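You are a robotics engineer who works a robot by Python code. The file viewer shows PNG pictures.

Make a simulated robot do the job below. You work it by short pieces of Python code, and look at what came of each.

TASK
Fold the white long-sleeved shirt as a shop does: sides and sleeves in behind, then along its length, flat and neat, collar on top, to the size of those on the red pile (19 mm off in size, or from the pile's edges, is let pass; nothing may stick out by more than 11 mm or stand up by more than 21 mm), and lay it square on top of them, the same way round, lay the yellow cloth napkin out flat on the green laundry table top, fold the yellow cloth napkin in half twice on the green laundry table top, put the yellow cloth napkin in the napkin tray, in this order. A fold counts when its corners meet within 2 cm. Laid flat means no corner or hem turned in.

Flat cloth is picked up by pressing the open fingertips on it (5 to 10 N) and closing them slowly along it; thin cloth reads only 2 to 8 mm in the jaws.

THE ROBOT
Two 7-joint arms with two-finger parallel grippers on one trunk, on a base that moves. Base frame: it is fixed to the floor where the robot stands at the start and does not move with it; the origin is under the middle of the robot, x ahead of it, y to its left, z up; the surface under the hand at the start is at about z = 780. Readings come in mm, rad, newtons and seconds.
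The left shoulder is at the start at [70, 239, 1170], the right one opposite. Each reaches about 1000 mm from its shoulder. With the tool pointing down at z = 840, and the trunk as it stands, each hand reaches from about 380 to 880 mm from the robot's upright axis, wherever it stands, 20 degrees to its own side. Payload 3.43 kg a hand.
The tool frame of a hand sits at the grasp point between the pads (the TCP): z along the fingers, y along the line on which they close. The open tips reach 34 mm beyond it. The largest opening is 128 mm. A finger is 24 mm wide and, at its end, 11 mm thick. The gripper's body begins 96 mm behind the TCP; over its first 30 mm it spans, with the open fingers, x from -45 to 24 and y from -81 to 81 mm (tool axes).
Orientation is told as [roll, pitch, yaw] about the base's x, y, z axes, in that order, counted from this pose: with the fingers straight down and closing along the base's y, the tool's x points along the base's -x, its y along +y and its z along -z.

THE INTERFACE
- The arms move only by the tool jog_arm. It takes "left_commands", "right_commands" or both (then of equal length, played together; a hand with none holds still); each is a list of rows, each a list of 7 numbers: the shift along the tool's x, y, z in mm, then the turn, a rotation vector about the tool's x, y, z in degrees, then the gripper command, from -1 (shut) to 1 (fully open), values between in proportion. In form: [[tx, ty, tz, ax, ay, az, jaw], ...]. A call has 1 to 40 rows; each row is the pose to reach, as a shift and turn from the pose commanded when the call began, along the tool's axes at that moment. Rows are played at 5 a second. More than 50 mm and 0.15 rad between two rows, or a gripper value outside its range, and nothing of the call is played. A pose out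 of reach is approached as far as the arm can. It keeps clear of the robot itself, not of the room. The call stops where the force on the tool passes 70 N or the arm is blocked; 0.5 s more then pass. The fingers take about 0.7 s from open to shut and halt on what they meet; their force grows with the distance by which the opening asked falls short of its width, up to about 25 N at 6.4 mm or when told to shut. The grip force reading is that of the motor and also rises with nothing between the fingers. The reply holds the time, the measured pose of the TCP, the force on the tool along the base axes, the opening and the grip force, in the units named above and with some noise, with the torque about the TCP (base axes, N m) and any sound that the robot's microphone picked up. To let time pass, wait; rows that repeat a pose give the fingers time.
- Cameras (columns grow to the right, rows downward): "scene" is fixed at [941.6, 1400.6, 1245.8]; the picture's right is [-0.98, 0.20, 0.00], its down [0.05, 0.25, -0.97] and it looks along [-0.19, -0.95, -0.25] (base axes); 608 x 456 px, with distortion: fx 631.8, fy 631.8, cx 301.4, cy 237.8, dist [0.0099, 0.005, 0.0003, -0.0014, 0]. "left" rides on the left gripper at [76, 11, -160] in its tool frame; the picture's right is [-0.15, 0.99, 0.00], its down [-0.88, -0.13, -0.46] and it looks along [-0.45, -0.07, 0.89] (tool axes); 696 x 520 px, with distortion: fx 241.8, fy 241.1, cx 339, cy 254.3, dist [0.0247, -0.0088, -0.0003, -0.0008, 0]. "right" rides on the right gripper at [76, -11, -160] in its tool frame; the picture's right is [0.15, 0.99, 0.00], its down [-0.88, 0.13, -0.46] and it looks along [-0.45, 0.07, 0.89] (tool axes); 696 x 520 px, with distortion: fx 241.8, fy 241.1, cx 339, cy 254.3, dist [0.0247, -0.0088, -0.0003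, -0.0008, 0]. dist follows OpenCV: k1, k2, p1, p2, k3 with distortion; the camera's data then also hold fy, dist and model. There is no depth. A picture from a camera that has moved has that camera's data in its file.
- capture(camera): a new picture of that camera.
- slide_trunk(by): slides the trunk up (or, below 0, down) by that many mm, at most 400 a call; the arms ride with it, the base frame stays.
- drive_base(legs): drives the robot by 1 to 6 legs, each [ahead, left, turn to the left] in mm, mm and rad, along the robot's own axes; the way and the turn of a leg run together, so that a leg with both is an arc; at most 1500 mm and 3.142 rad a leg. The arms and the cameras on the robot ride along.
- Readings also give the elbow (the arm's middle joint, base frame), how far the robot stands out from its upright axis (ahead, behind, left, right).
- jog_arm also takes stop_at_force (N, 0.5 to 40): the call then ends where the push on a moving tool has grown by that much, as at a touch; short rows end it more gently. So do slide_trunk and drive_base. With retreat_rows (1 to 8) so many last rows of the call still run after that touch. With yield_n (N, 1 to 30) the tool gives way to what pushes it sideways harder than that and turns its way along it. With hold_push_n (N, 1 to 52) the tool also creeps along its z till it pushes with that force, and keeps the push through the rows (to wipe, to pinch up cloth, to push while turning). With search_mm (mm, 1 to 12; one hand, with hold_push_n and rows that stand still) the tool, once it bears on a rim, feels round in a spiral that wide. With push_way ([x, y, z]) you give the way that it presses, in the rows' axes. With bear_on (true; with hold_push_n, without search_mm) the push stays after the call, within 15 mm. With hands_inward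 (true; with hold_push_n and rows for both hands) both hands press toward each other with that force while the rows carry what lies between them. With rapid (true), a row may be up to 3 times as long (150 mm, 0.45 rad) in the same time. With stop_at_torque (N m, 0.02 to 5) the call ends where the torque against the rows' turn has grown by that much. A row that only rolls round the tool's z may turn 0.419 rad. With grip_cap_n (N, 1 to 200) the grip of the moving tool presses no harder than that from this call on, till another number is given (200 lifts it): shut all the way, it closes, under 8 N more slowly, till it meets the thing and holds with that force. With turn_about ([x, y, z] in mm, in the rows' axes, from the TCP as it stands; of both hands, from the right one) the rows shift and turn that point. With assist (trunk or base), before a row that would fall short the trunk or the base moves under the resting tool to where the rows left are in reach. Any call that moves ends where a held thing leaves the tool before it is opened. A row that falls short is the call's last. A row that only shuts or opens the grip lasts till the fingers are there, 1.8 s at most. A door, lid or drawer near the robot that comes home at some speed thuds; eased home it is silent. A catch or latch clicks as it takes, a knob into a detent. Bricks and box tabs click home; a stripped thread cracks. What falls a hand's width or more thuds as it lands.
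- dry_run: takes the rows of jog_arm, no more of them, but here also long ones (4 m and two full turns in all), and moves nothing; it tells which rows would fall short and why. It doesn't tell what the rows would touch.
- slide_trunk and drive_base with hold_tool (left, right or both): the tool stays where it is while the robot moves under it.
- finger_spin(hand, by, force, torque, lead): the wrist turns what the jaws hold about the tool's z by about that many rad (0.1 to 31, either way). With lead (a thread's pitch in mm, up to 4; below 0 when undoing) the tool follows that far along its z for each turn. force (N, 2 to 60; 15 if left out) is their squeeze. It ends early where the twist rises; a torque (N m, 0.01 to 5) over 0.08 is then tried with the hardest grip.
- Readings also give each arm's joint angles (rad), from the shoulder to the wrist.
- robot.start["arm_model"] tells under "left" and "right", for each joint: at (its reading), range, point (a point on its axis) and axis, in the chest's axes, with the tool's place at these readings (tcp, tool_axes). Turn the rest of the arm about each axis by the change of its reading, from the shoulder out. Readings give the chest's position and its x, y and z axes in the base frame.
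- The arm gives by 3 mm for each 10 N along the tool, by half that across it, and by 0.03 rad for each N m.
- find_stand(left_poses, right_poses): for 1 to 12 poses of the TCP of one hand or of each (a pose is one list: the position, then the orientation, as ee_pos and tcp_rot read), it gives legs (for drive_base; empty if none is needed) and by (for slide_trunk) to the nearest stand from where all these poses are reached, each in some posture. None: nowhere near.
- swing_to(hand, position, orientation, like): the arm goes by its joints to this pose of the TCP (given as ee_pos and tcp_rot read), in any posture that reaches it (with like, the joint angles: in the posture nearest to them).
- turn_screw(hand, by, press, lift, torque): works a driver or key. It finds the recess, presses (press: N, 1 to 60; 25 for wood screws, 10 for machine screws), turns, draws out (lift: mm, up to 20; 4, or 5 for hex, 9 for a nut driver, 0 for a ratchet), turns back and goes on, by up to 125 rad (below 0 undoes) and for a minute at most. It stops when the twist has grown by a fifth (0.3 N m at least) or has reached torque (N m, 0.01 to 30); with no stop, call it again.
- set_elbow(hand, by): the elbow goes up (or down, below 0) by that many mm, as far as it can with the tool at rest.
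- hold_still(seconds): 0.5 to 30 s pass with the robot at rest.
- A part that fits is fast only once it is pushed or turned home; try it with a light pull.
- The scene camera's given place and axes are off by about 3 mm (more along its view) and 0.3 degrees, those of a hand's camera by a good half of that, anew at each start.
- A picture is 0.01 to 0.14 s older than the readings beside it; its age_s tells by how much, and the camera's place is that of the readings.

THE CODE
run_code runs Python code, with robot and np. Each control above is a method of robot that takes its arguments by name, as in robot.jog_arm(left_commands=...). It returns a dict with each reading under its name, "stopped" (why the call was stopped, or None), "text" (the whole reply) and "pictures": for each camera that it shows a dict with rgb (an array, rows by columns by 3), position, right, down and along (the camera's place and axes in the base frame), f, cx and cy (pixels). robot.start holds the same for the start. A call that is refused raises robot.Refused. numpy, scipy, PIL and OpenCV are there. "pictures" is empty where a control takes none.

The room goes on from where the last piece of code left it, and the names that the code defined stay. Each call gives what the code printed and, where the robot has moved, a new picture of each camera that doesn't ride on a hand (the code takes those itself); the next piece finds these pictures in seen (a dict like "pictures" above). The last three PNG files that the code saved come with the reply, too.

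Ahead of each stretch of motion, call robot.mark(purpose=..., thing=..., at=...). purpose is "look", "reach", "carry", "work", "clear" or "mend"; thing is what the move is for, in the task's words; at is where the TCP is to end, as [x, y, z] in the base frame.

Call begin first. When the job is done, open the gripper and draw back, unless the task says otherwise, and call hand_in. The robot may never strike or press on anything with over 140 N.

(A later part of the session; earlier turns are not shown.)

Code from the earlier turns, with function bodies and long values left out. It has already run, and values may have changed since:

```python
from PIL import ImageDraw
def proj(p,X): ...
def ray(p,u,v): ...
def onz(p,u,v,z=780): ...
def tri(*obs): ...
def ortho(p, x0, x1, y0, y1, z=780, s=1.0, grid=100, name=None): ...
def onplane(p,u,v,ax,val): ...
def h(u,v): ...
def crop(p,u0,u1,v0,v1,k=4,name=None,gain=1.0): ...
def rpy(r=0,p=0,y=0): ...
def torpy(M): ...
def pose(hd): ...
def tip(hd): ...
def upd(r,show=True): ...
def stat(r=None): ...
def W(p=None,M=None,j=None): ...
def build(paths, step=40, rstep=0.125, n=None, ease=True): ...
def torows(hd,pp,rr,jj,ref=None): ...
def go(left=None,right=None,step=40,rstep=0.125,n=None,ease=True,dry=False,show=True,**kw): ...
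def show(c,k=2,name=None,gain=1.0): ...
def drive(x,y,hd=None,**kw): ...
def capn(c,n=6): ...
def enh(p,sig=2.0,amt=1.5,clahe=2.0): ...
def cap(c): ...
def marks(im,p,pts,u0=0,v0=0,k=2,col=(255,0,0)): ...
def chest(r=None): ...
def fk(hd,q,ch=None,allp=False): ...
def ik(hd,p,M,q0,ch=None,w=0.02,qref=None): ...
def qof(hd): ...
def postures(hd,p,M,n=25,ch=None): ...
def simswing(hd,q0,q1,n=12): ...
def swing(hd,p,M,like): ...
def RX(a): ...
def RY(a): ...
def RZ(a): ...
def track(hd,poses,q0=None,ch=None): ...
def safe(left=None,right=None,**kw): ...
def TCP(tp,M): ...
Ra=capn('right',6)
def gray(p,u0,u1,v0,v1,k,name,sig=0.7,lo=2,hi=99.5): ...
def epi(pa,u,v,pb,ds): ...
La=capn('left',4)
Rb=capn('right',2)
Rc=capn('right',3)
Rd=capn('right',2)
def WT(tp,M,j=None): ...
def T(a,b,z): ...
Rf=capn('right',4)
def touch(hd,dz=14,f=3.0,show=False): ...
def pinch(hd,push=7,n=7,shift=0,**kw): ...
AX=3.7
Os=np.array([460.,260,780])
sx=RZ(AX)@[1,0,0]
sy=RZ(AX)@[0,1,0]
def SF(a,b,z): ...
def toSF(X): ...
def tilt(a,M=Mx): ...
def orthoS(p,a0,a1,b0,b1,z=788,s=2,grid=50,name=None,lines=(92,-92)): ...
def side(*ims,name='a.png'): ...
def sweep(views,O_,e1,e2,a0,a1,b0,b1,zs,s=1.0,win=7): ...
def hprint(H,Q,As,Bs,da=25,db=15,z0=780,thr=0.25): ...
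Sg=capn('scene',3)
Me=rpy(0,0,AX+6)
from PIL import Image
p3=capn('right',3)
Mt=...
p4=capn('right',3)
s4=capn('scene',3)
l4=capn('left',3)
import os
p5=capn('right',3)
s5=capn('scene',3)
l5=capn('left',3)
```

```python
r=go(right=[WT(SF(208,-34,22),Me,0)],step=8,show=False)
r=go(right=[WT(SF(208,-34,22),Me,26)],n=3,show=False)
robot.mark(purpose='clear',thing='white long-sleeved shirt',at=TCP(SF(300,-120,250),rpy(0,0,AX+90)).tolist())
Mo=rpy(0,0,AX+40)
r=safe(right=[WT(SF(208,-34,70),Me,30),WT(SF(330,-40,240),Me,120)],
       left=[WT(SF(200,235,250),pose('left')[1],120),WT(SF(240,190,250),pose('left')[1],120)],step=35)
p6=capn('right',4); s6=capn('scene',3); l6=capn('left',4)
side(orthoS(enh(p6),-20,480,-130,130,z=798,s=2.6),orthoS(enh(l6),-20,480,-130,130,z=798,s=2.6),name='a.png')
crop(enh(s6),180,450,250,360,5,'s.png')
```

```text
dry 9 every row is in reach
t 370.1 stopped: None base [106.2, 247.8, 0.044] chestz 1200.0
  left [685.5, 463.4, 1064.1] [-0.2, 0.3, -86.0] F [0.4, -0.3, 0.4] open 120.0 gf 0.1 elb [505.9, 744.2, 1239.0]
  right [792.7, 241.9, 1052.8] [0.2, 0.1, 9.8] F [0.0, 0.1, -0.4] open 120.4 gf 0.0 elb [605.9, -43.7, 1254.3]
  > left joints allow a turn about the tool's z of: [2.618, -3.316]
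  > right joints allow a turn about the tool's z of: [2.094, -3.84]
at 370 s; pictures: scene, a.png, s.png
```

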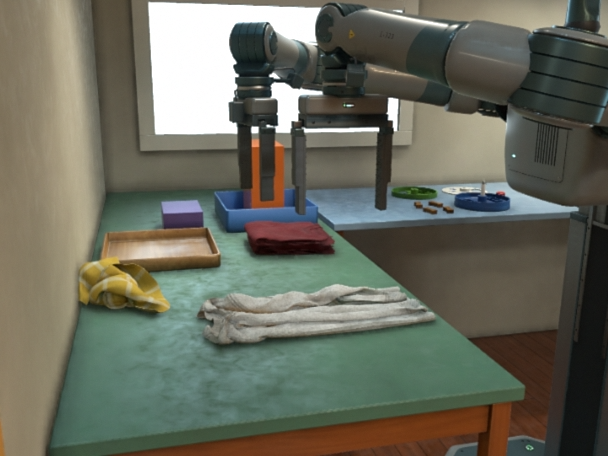

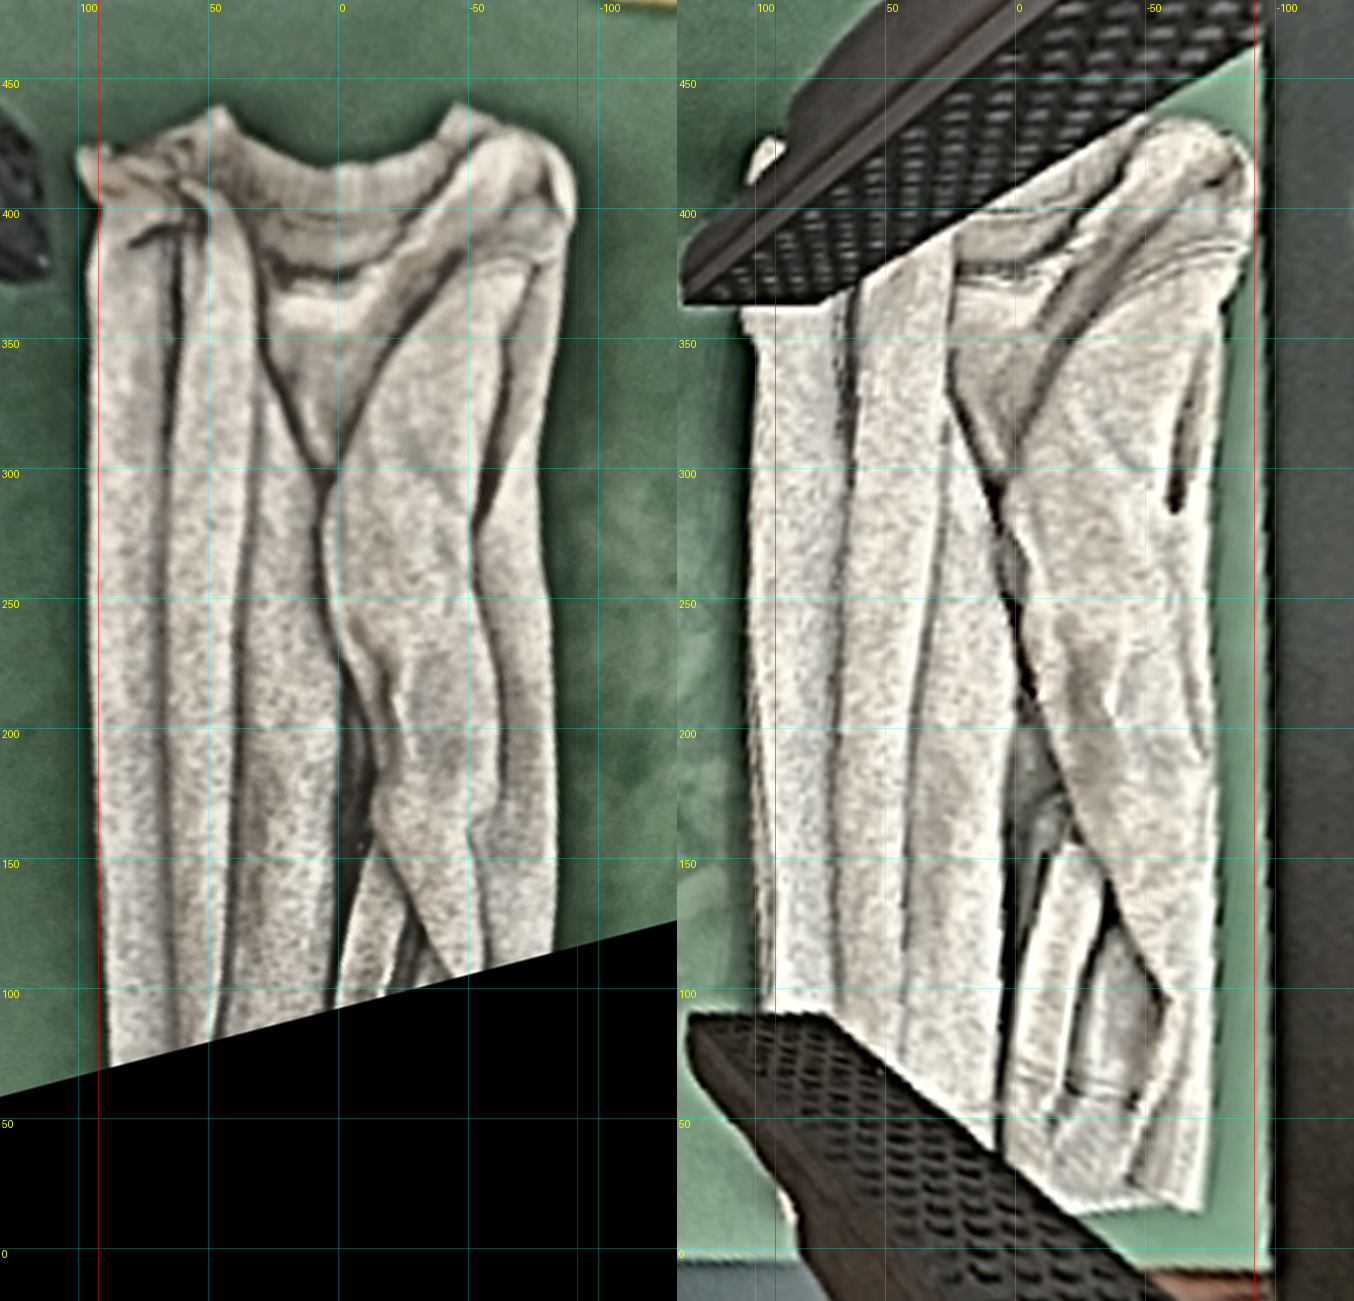

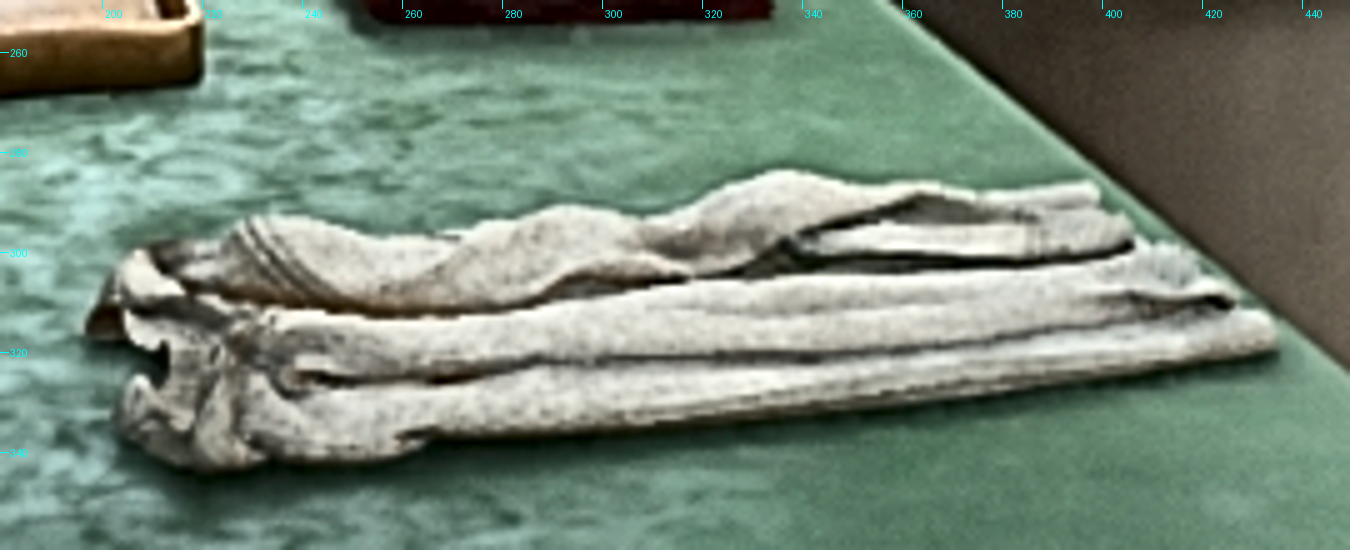

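```python
H,Q,As,Bs=sweep([p6,l6],Os,sx,sy,0,460,-110,115,np.arange(778,835,1.5),win=6)
hprint(H,Q,As,Bs,da=20,db=10)
side(crop(enh(p6),260,460,0,300,5),crop(enh(l6),230,470,190,320,4),name='b.png')
```

```text
110  100   90   80   70   60   50   40   30   20   10    0  -10  -20  -30  -40  -50  -60  -70  -80  -90 -100
  460   20   17    2    2   -2   46   20   23   35   26   49   47   41   26   20   17   17   -2   53   53    0    0
  440   29   29   22    2    0   38   22   53   16    .    .   17   40    1   19   17   17   10   23   19   11    4
  420   14   16   17    .   29   26   52   47    .    .   40   35   20   16   13   14   13   11   11   23   53   53
  400   17    .   -2   -2    .   40   10    5   20    0   50   38   29   13   11   13   11   10   10   19   20   22
  380   19    .   53    .   -2   52   40   32   29   26   20   13   11   11   11   14   13   29    0   17   25   26
  360    7    5    5   10   17   17   16   25   25   25   22   14   11   14   17   19   25   34   34    8   29   41
  340   14   13   13   19   17   19   22   23   23   19   11    0   17   17   19   26   26   41   -2   14   34   35
  320   13   11   11   17   19   20   25   26   31   14   14   16   17   28   10   49   23   22   40   38   38   35
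  300   11   11   11   20   22   22   26   25    1   17   16   17   19   35   34    0   23   23   43   43   14    .
  280   11   10   11   17   19   20   26   25   25   22   20   23   31   41   41   40   47   47   16   14   13    .
  260   10   10   11   17   19   20   26   25   25   23   23   29   34   37   40   40   47   47   11   40   10    8
  240   10   10   10   16   19   22   23   23   25   25   25   26   32   35   38    5   41   41   38    8    8    5
  220   10   10   11   16   17   19   20   20   22   22   20   20   -2    0    2    2   23   38   37   35    8    8
  200   10   10   11   14   16   17   17   17   19   20   17   17   47    4   35   34    2   37   37   34    8    4
  180   10   10   11   13   13   16   16   16   17   20   14   14   25   38   40   40    2    4    4   34    8    7
  160    8    8   10   13   13   14   16   17   20   20   14   14   11   34   40   43   50    .   35   34    8    7
  140    8    7    8   13   13   14   16   17   19   19   13   14   23   31   31   37   47   49   10    8   10   11
  120    7    7   10   13   13   14   17   17   19   19   16   17   22   23   26   31   44   46    8   10   10   17
  100   10    7    8   11   13   14   19   19   16   16   17   19   22   22   22    .    2    1    1    .    .    .
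   80    4   10   23    .    .    8   20    .   14    .    .    .    .    .    .    .    .    .    .    .    .    .
   60   10    8    8    .    .    .    .    .    .    .    .    .    .    .    .    .    .    .    .    .    .    .
   40    .    .    .    .    .    .    .    .    .    .    .    .    .    .    .    .    .    .    .    .    .    .
   20    .    .    .    .    .    .    .    .    .    .    .    .    .    .    .    .    .    .    .    .    .    .
at 370 s; pictures: b.png
```

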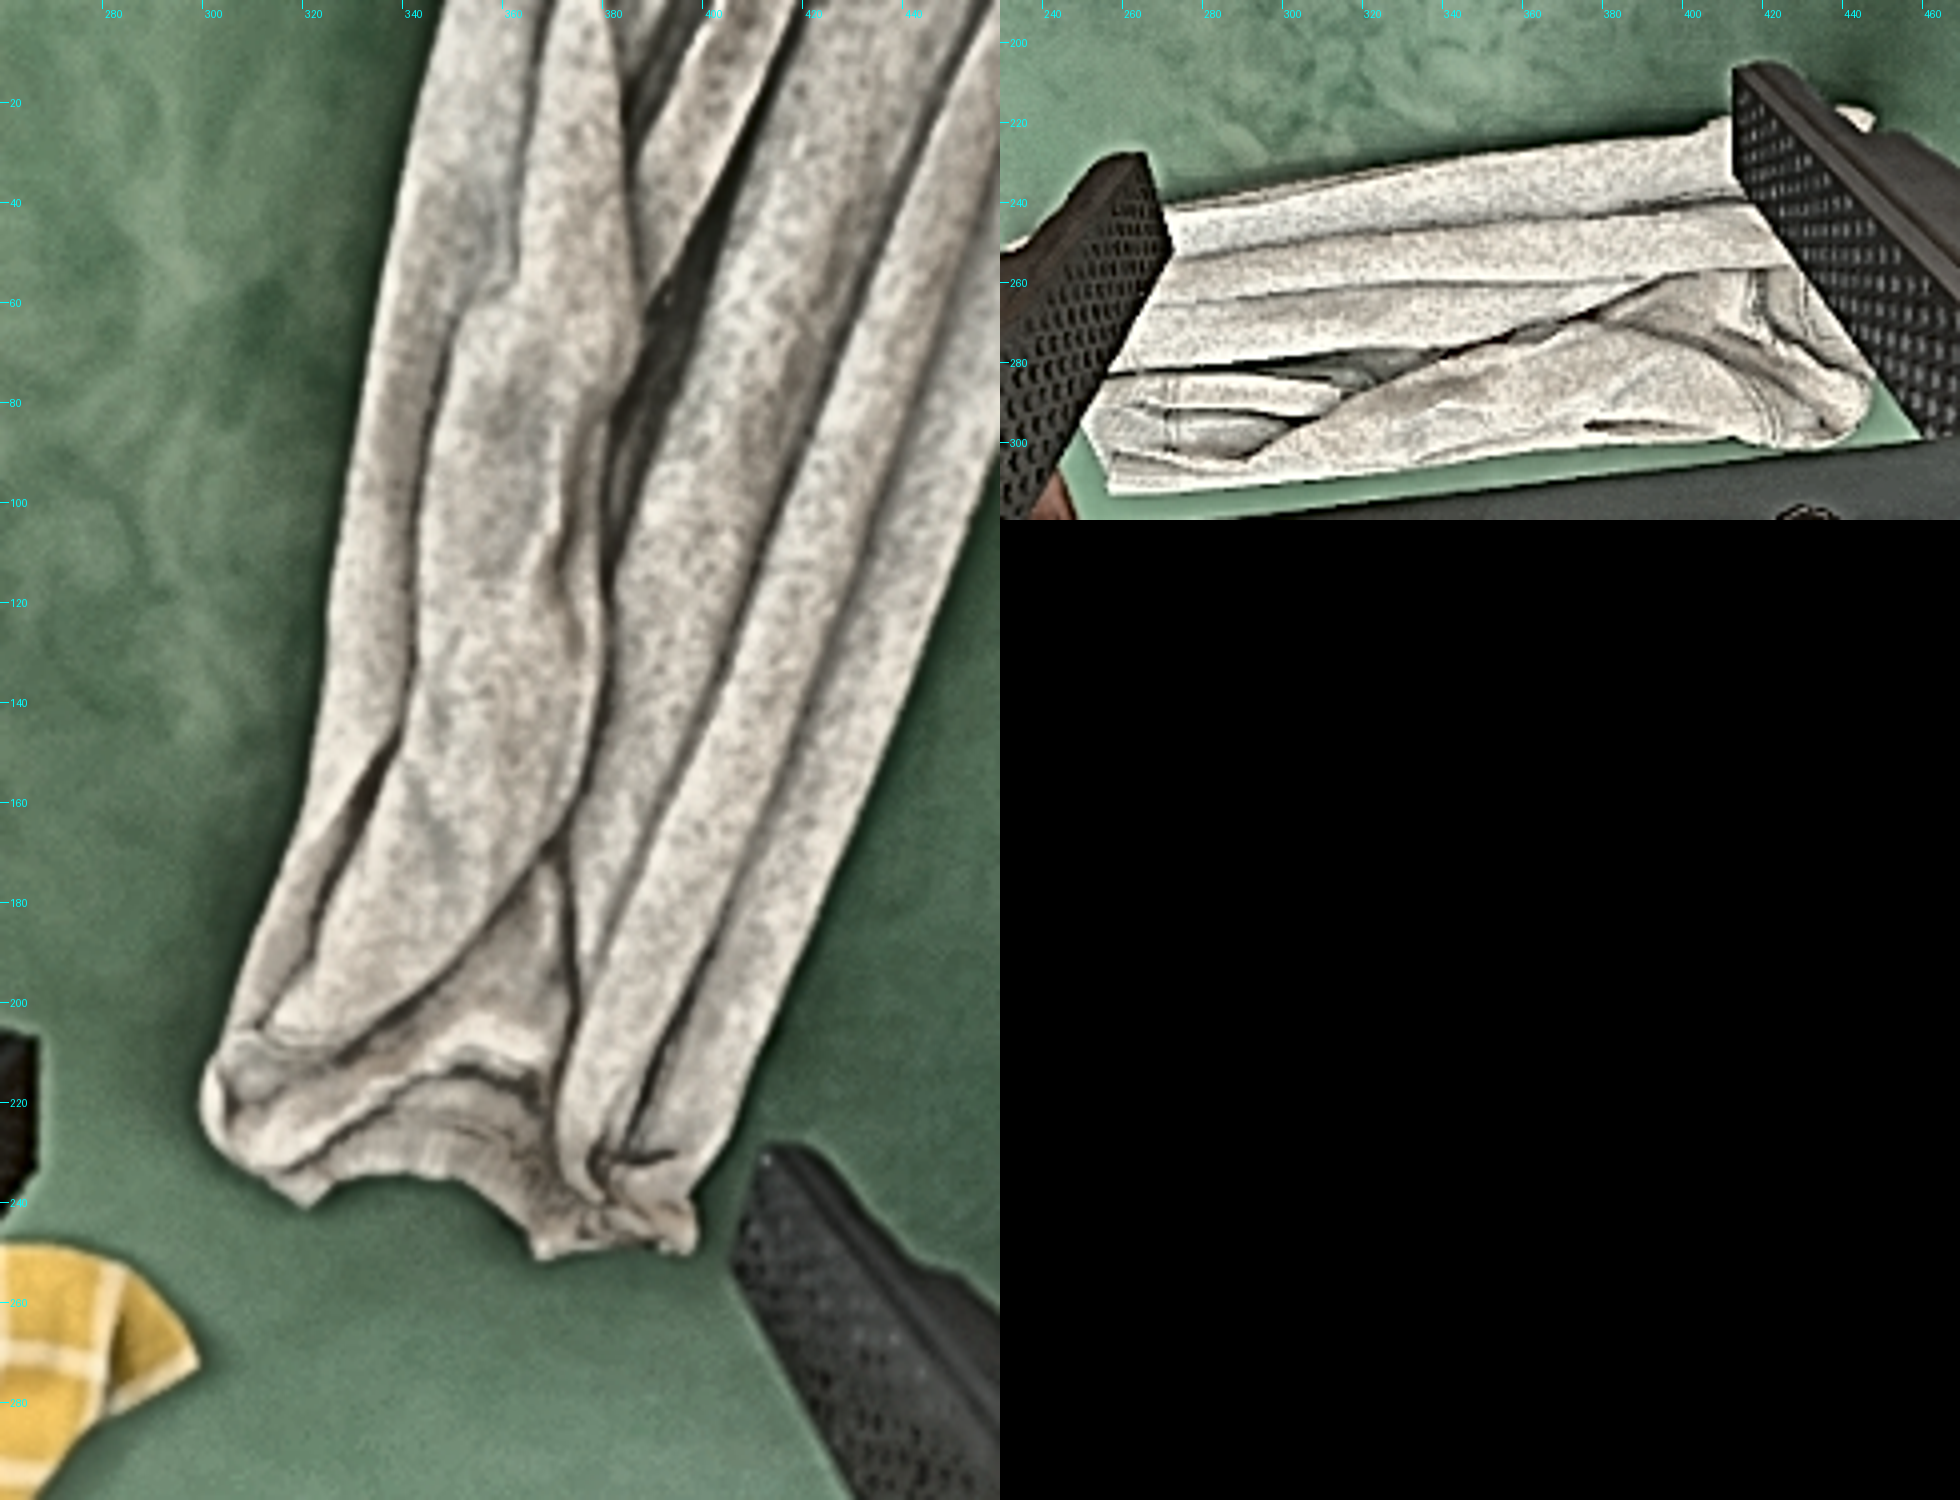

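```python
import os,time
fs=sorted([(os.path.getmtime(f),f) for f in os.listdir('.')])
print([f for t,f in fs][-80:])
g=globals()
pics=[(k,v) for k,v in g.items() if isinstance(v,dict) and 'rgb' in v]
for k,v in pics: print(k,np.round(v['position']),v['rgb'].shape,[ (kk,v[kk]) for kk in v if kk in('time','t','age_s')])
print([k for k,v in g.items() if isinstance(v,(list,dict)) and not k.startswith('_') and not (isinstance(v,dict) and 'rgb' in v)])
```

```text
['now.json', 'printed.txt', 'scene.png', 'o_scene.png', 'o_left.png', 'o_right.png', 'right.png', 'left.png', 'c.png', 'r.png', 'l.png', 'a.png', 's.png', 'pics', 'b.png', '.new', '.shown', '.mark', '.link']
p [556. 397. 997.] (520, 696, 3) [('age_s', 0.106)]
S [ 942. 1401. 1246.] (456, 608, 3) [('age_s', 0.106)]
L [ 350.  372. 1261.] (520, 696, 3) [('age_s', 0.11)]
R [ 425. -156. 1266.] (520, 696, 3) [('age_s', 0.106)]
S0 [ 942. 1401. 1246.] (456, 608, 3) [('age_s', 0.106)]
L0 [ 350.  372. 1261.] (520, 696, 3) [('age_s', 0.11)]
Rr0 [ 425. -156. 1266.] (520, 696, 3) [('age_s', 0.106)]
R1 [ 821.   66. 1279.] (520, 696, 3) [('age_s', 0.1)]
R2 [ 651. -476. 1274.] (520, 696, 3) [('age_s', 0.118)]
R3 [ 792. -243. 1165.] (520, 696, 3) [('age_s', 0.125)]
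S3 [ 942. 1401. 1246.] (456, 608, 3) [('age_s', 0.124)]
R4 [ 887. -212. 1098.] (520, 696, 3) [('age_s', 0.102)]
S5 [ 942. 1401. 1246.] (456, 608, 3) [('age_s', 0.115)]
L5 [ 492.  375. 1509.] (520, 696, 3) [('age_s', 0.12)]
S6 [ 942. 1401. 1246.] (456, 608, 3) [('age_s', 0.112)]
L7 [630. 352. 971.] (520, 696, 3) [('age_s', 0.131)]
S7 [ 942. 1401. 1246.] (456, 608, 3) [('age_s', 0.127)]
R7 [ 544.   22. 1819.] (520, 696, 3) [('age_s', 0.127)]
L8 [630. 352. 971.] (520, 696, 3) [('age_s', 0.132)]
S8 [ 942. 1401. 1246.] (456, 608, 3) [('age_s', 0.127)]
R8 [ 560.  -45. 1820.] (520, 696, 3) [('age_s', 0.127)]
L9 [604. 168. 967.] (520, 696, 3) [('age_s', 0.128)]
S9 [ 942. 1401. 1246.] (456, 608, 3) [('age_s', 0.123)]
L9b [ 605.  117. 1032.] (520, 696, 3) [('age_s', 0.117)]
Ra [ 610. -208. 1294.] (520, 696, 3) [('age_s', 0.105)]
La [ 622.  307. 1525.] (520, 696, 3) [('age_s', 0.11)]
Sa [ 942. 1401. 1246.] (456, 608, 3) [('age_s', 0.105)]
Rb [ 609.  -34. 1352.] (520, 696, 3) [('age_s', 0.099)]
Lb [ 622.  308. 1525.] (520, 696, 3) [('age_s', 0.115)]
Sb [ 942. 1401. 1246.] (456, 608, 3) [('age_s', 0.113)]
Rc [ 622.   84. 1616.] (520, 696, 3) [('age_s', 0.13)]
Lc [ 622.  602. 1131.] (520, 696, 3) [('age_s', 0.101)]
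Sc [ 942. 1401. 1246.] (456, 608, 3) [('age_s', 0.13)]
Rd [ 686.  146. 1611.] (520, 696, 3) [('age_s', 0.114)]
Ld [ 558.  376. 1135.] (520, 696, 3) [('age_s', 0.118)]
Sd [ 942. 1401. 1246.] (456, 608, 3) [('age_s', 0.114)]
Re [866.  61. 981.] (520, 696, 3) [('age_s', 0.123)]
Le [849. 497. 984.] (520, 696, 3) [('age_s', 0.127)]
Se [ 942. 1401. 1246.] (456, 608, 3) [('age_s', 0.122)]
Rf [ 683.  206. 1278.] (520, 696, 3) [('age_s', 0.1)]
Rg [ 498.  136. 1043.] (520, 696, 3) [('age_s', 0.132)]
Lg [ 671.  442. 1260.] (520, 696, 3) [('age_s', 0.126)]
Sg [ 942. 1401. 1246.] (456, 608, 3) [('age_s', 0.131)]
pl [ 638.  587. 1228.] (520, 696, 3) [('age_s', 0.115)]
pr [ 603.  227. 1050.] (520, 696, 3) [('age_s', 0.11)]
Rh [ 603.  227. 1050.] (520, 696, 3) [('age_s', 0.11)]
Lh [ 638.  587. 1228.] (520, 696, 3) [('age_s', 0.115)]
ps [ 942. 1401. 1246.] (456, 608, 3) [('age_s', 0.11)]
p1 [598. 231. 992.] (520, 696, 3) [('age_s', 0.125)]
s1 [ 942. 1401. 1246.] (456, 608, 3) [('age_s', 0.125)]
p2 [ 597.  230. 1017.] (520, 696, 3) [('age_s', 0.104)]
s2 [ 942. 1401. 1246.] (456, 608, 3) [('age_s', 0.104)]
l2 [ 638.  587. 1228.] (520, 696, 3) [('age_s', 0.108)]
p3 [ 599.  244. 1049.] (520, 696, 3) [('age_s', 0.119)]
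s3 [ 942. 1401. 1246.] (456, 608, 3) [('age_s', 0.119)]
l3 [ 638.  587. 1228.] (520, 696, 3) [('age_s', 0.123)]
p4 [606. 119. 991.] (520, 696, 3) [('age_s', 0.116)]
s4 [ 942. 1401. 1246.] (456, 608, 3) [('age_s', 0.116)]
l4 [ 638.  587. 1228.] (520, 696, 3) [('age_s', 0.12)]
p5 [599. 229. 990.] (520, 696, 3) [('age_s', 0.113)]
s5 [ 942. 1401. 1246.] (456, 608, 3) [('age_s', 0.113)]
l5 [ 638.  587. 1228.] (520, 696, 3) [('age_s', 0.117)]
p6 [ 718.  217. 1211.] (520, 696, 3) [('age_s', 0.099)]
s6 [ 942. 1401. 1246.] (456, 608, 3) [('age_s', 0.132)]
l6 [ 692.  541. 1225.] (520, 696, 3) [('age_s', 0.103)]
['seen', 'P', 'r', 'ST', 'JAW', 'path', 'pairs', 'TR', 'lp', 'rp', 'AM', 'pp', 'slide', 'pts', 'ims', 'fs', 'g', 'pics']
at 370 s; pictures: none, as the robot has not moved
```

```python
side(orthoS(enh(Ra),-100,550,-450,450,z=785,s=1),orthoS(enh(La),-100,550,-450,450,z=785,s=1),name='a.png')
side(orthoS(enh(Rc),-100,550,-450,450,z=785,s=1),orthoS(enh(Rd),-100,550,-450,450,z=785,s=1),name='b.png')
side(orthoS(enh(Rb),-100,550,-450,450,z=785,s=1),orthoS(enh(Rf),-100,550,-200,200,z=795,s=1.6),name='c.png')
print(len(os.listdir('pics')))
```

```text
854
at 370 s; pictures: a.png, b.png, c.png
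```

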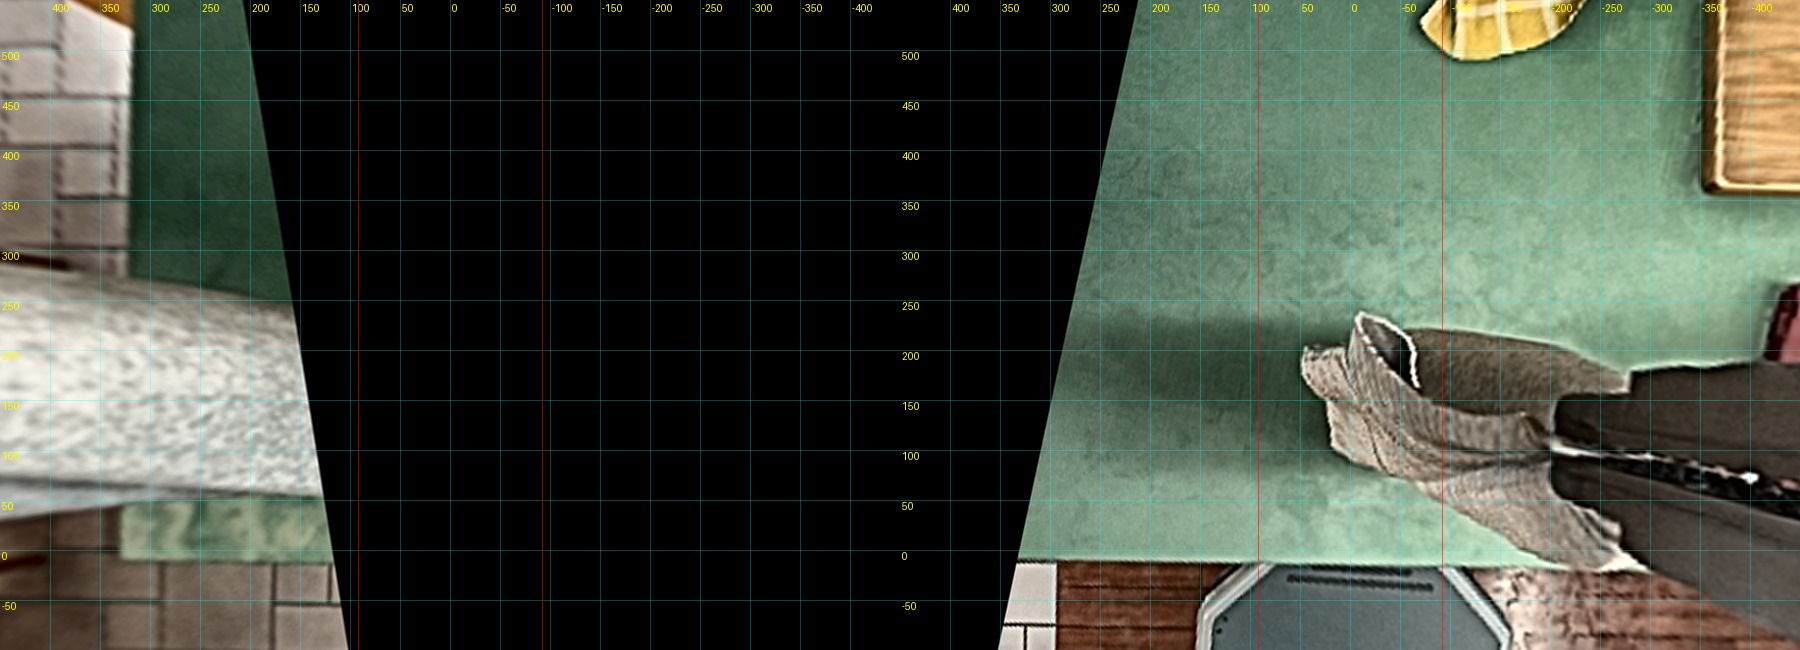

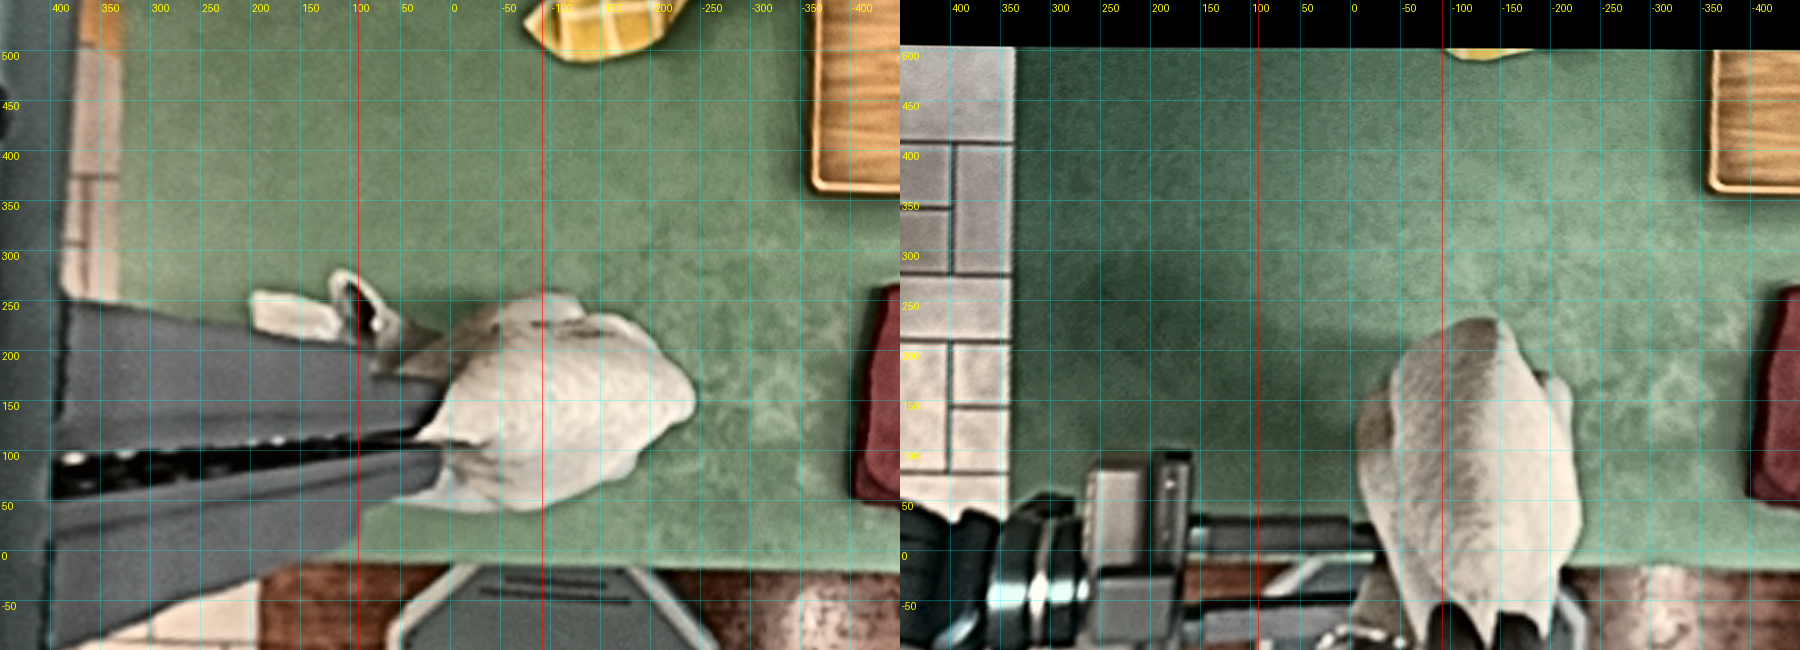

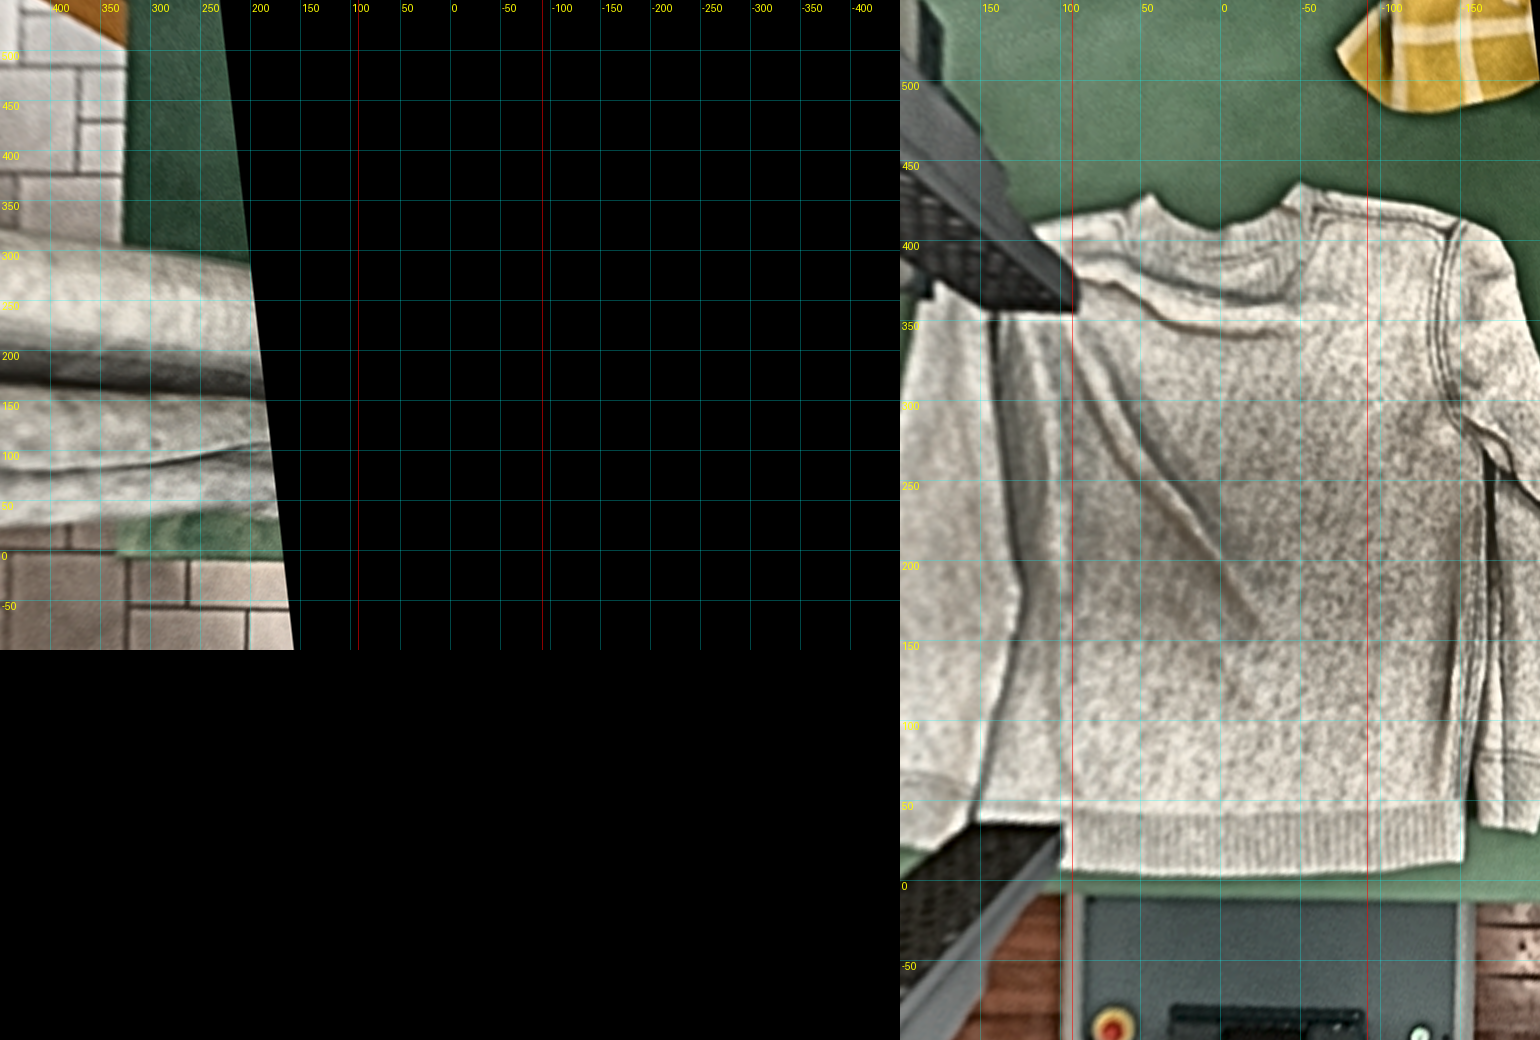

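```python
orthoS(enh(Rf),-60,500,-330,330,z=785,s=2,name='a.png')
side(crop(enh(Sg),150,480,250,370,4),name='b.png')
print(sorted(os.listdir('pics'))[:5],sorted(os.listdir('pics'))[-5:])
```

```text
['000_left.json', '000_left.png', '000_right.json', '000_right.png', '000_scene.json'] ['575_left.png', '576_left.json', '576_left.png', '577_scene.json', '577_scene.png']
at 370 s; pictures: a.png, b.png
```

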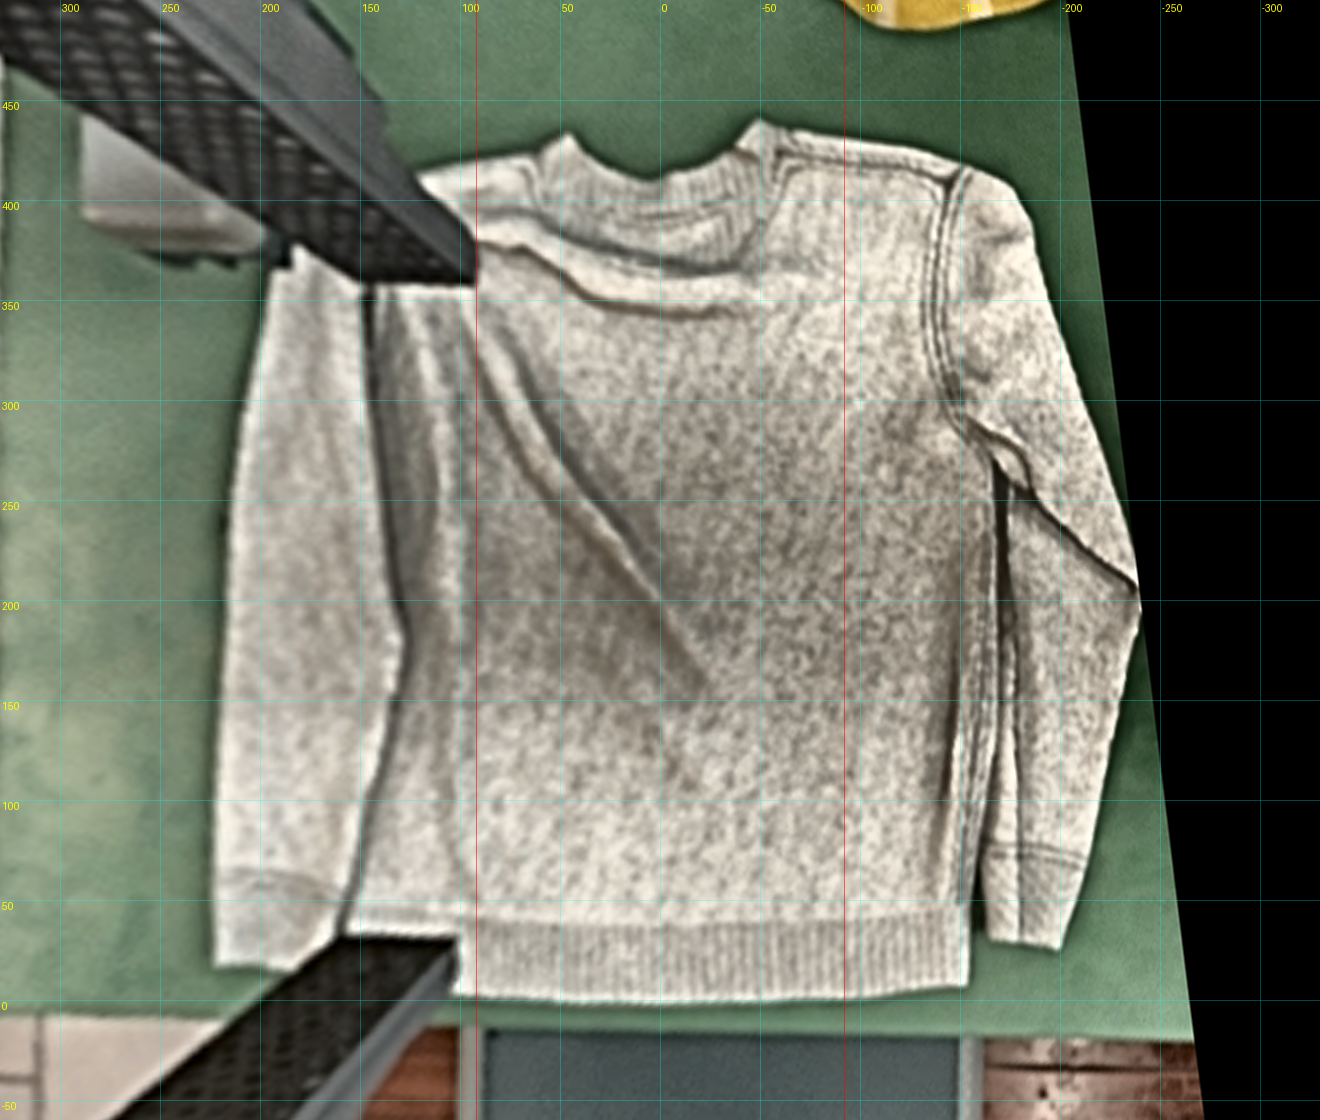

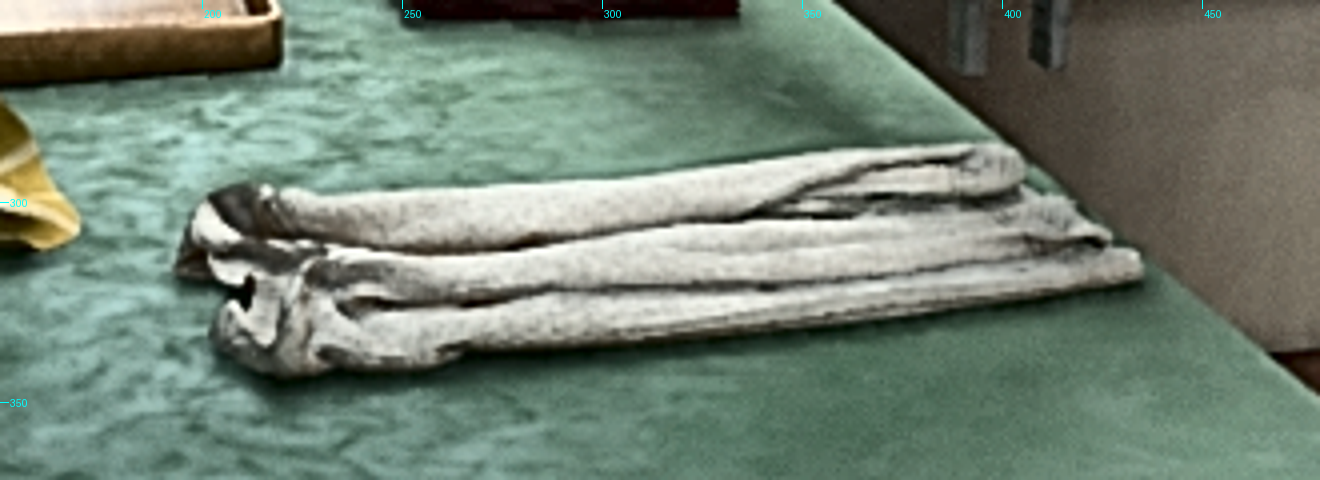

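```python
import json
sc=[f for f in sorted(os.listdir('pics')) if f.endswith('scene.png')]
print(len(sc)); print(open('pics/'+sc[-1].replace('png','json')).read()[:500])
# dedupe
keep=[];last=None
for f in sc:
    a=np.asarray(Image.open('pics/'+f).convert('L').resize((152,114))).astype(float)
    if last is None or np.abs(a-last)[55:100,35:125].mean()>2.5: keep.append(f); last=a
print(len(keep),[k[:3] for k in keep])
ks=keep[-24:]
M_=Image.new('RGB',(4*480,6*270))
for i,f in enumerate(ks):
    im=Image.open('pics/'+f).crop((160,220,480,400)).resize((480,270),Image.BICUBIC); ImageDraw.Draw(im).text((4,4),f[:3],fill=(255,255,0)); M_.paste(im,((i%4)*480,(i//4)*270))
M_.save('a.png')
```

```text
180
{"position": [941.6, 1400.6, 1245.8], "right": [-0.9804, 0.1968, 0.0], "down": [0.0494, 0.246, -0.968], "along": [-0.1905, -0.9491, -0.251], "f": 631.8, "cx": 301.4, "cy": 237.8, "fy": 631.8, "dist": [0.0099, 0.005, 0.0003, -0.0014, 0], "model": "radial", "age_s": 0.132}
53 ['000', '009', '017', '021', '026', '043', '048', '051', '068', '076', '082', '088', '091', '122', '132', '135', '138', '140', '180', '187', '193', '205', '234', '246', '253', '263', '273', '283', '289', '293', '309', '315', '319', '332', '347', '351', '362', '383', '391', '414', '420', '431', '446', '457', '470', '487', '501', '514', '521', '532', '544', '555', '570']
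at 370 s; pictures: a.png
```

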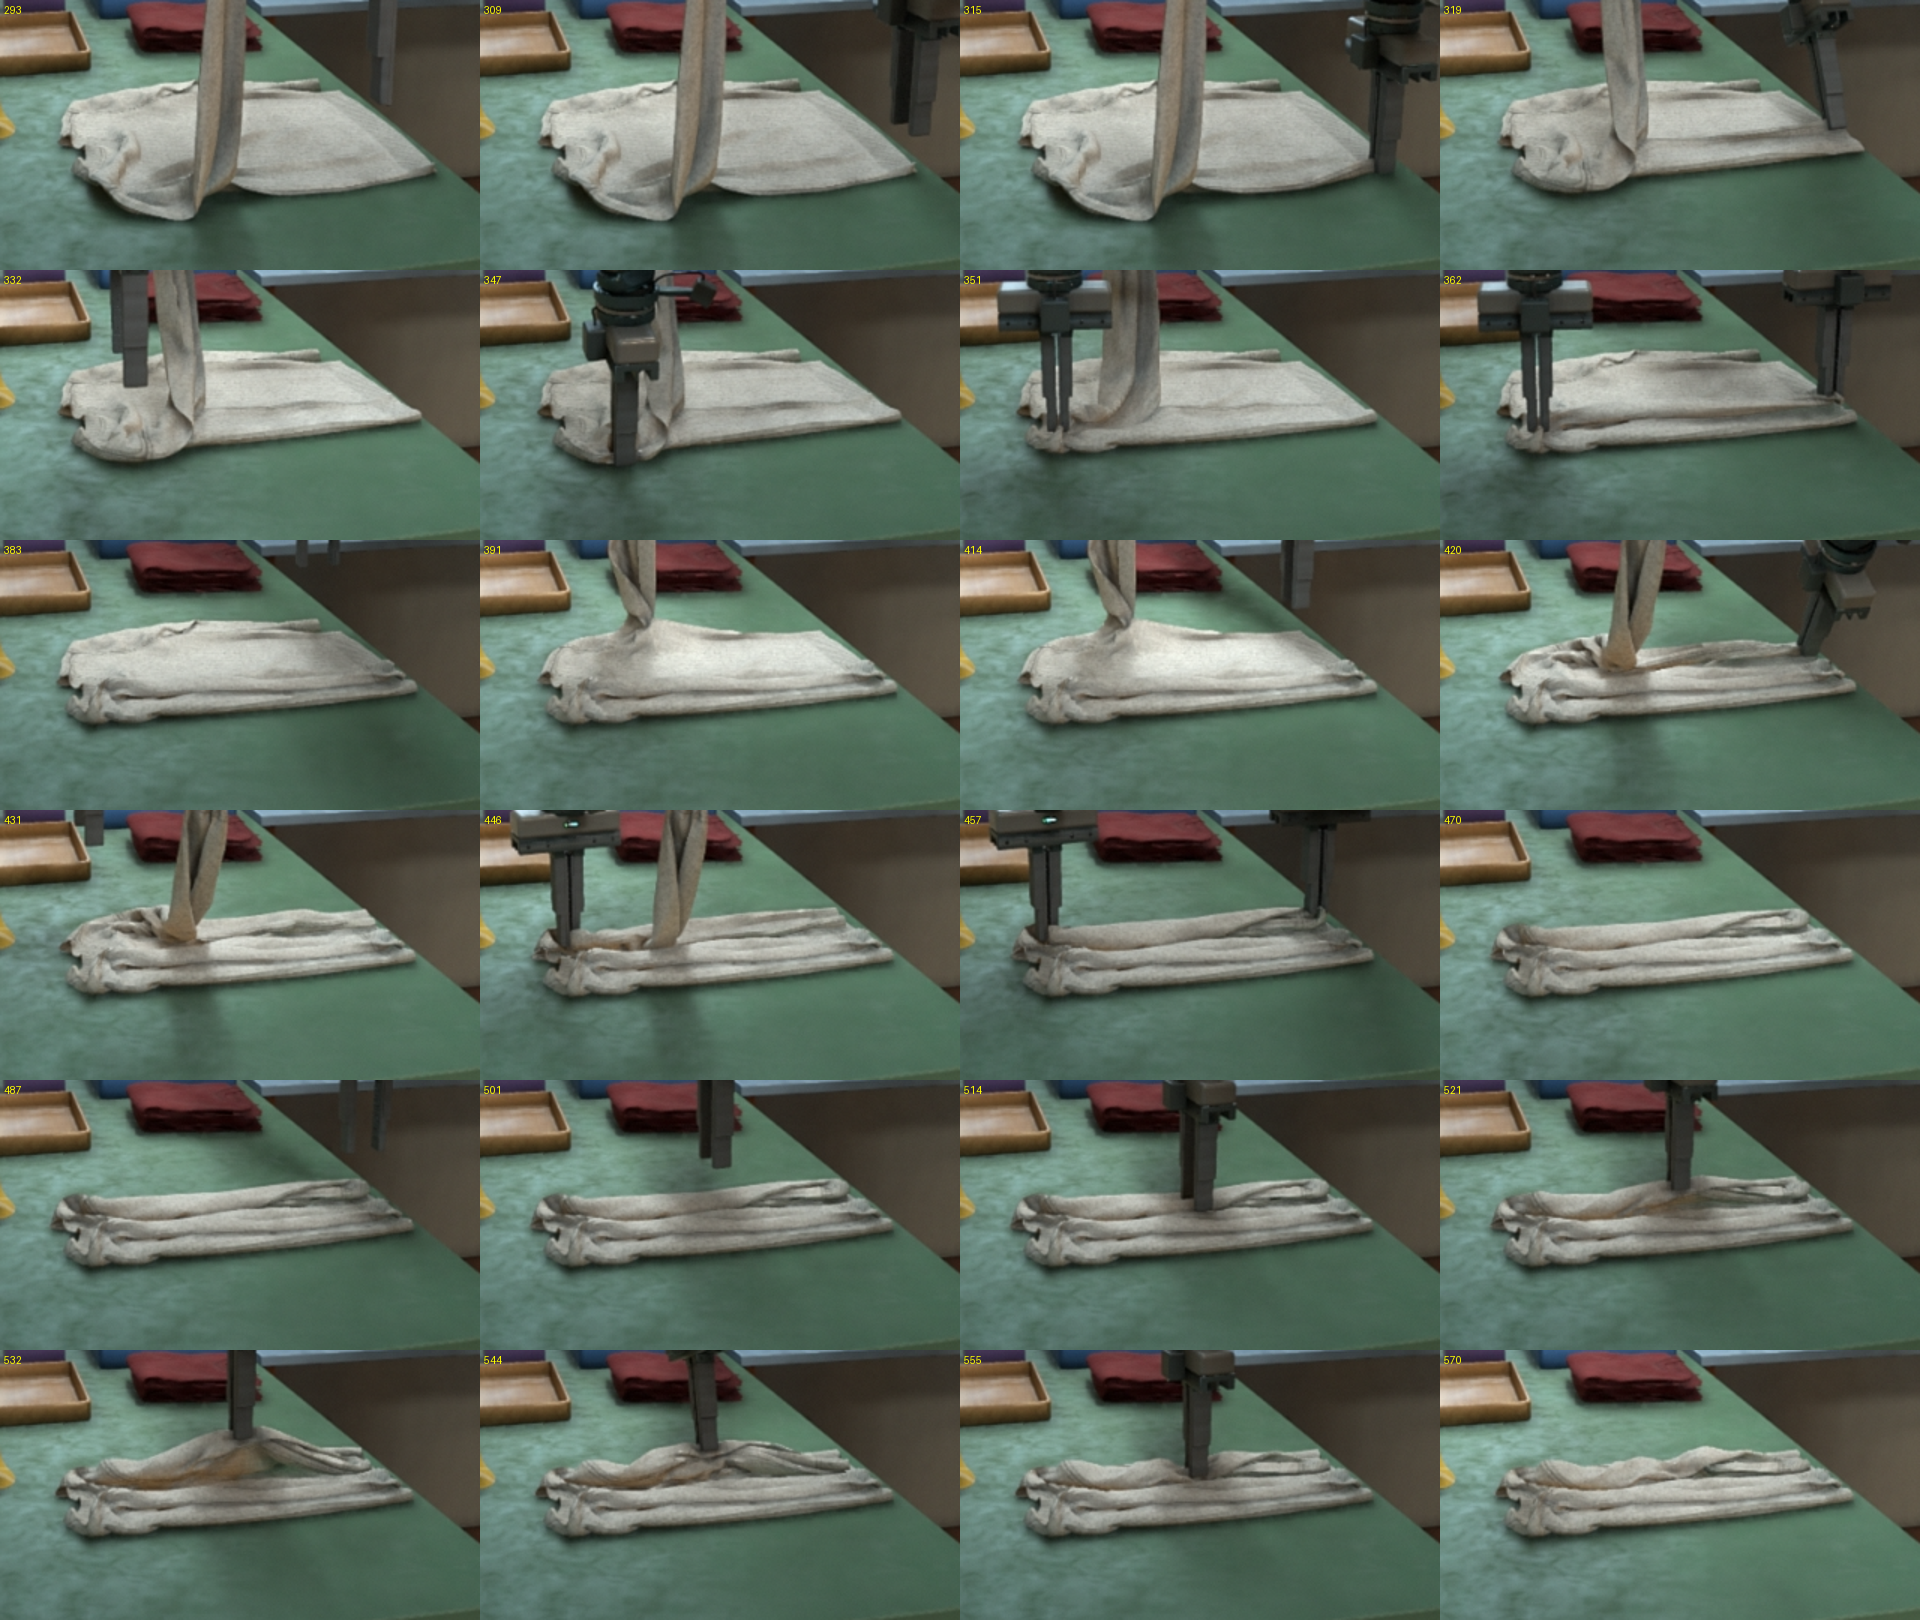

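```python
Mq=rpy(0,0,AX-90)
robot.mark(purpose='mend',thing='white long-sleeved shirt (twisted right sleeve)',at=TCP(SF(33,-24,70),Mq).tolist())
r=safe(right=[WT(SF(170,-35,190),rpy(0,0,-40),80),WT(SF(33,-24,70),Mq,44)],
       left=[WT(SF(340,150,230),Mq,90),WT(SF(380,-55,110),Mq,44)],step=40)
p7=capn('right',4); s7=capn('scene',3); l7=capn('left',4)
side(orthoS(enh(p7),-30,220,-130,130,z=795,s=3.5),orthoS(enh(l7),230,480,-130,130,z=808,s=3.5),name='a.png')
side(crop(enh(p7),200,520,100,330,3),crop(enh(l7),180,500,100,330,3),name='b.png')
```

```text
dry 15 right hand would fall short: row 13, 14, 15 (row 13: joint 6, 7 at its end (1 is at the shoulder); short by 29.0 mm and 0.122 rad; another posture of the arm reaches the last pose; with assist the robot looks for a place from which the rows are in reach)
Traceback (most recent call last):
  File "code97", line 3, in <module>
    r=safe(right=[WT(SF(170,-35,190),rpy(0,0,-40),80),WT(SF(33,-24,70),Mq,44)],
  File "code28", line 5, in safe
    if 'every row is in reach' not in r['text']: raise RuntimeError('not in reach')
                                                 ^^^^^^^^^^^^^^^^^^^^^^^^^^^^^^^^^^
RuntimeError: not in reach
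at 370 s; pictures: scene
```

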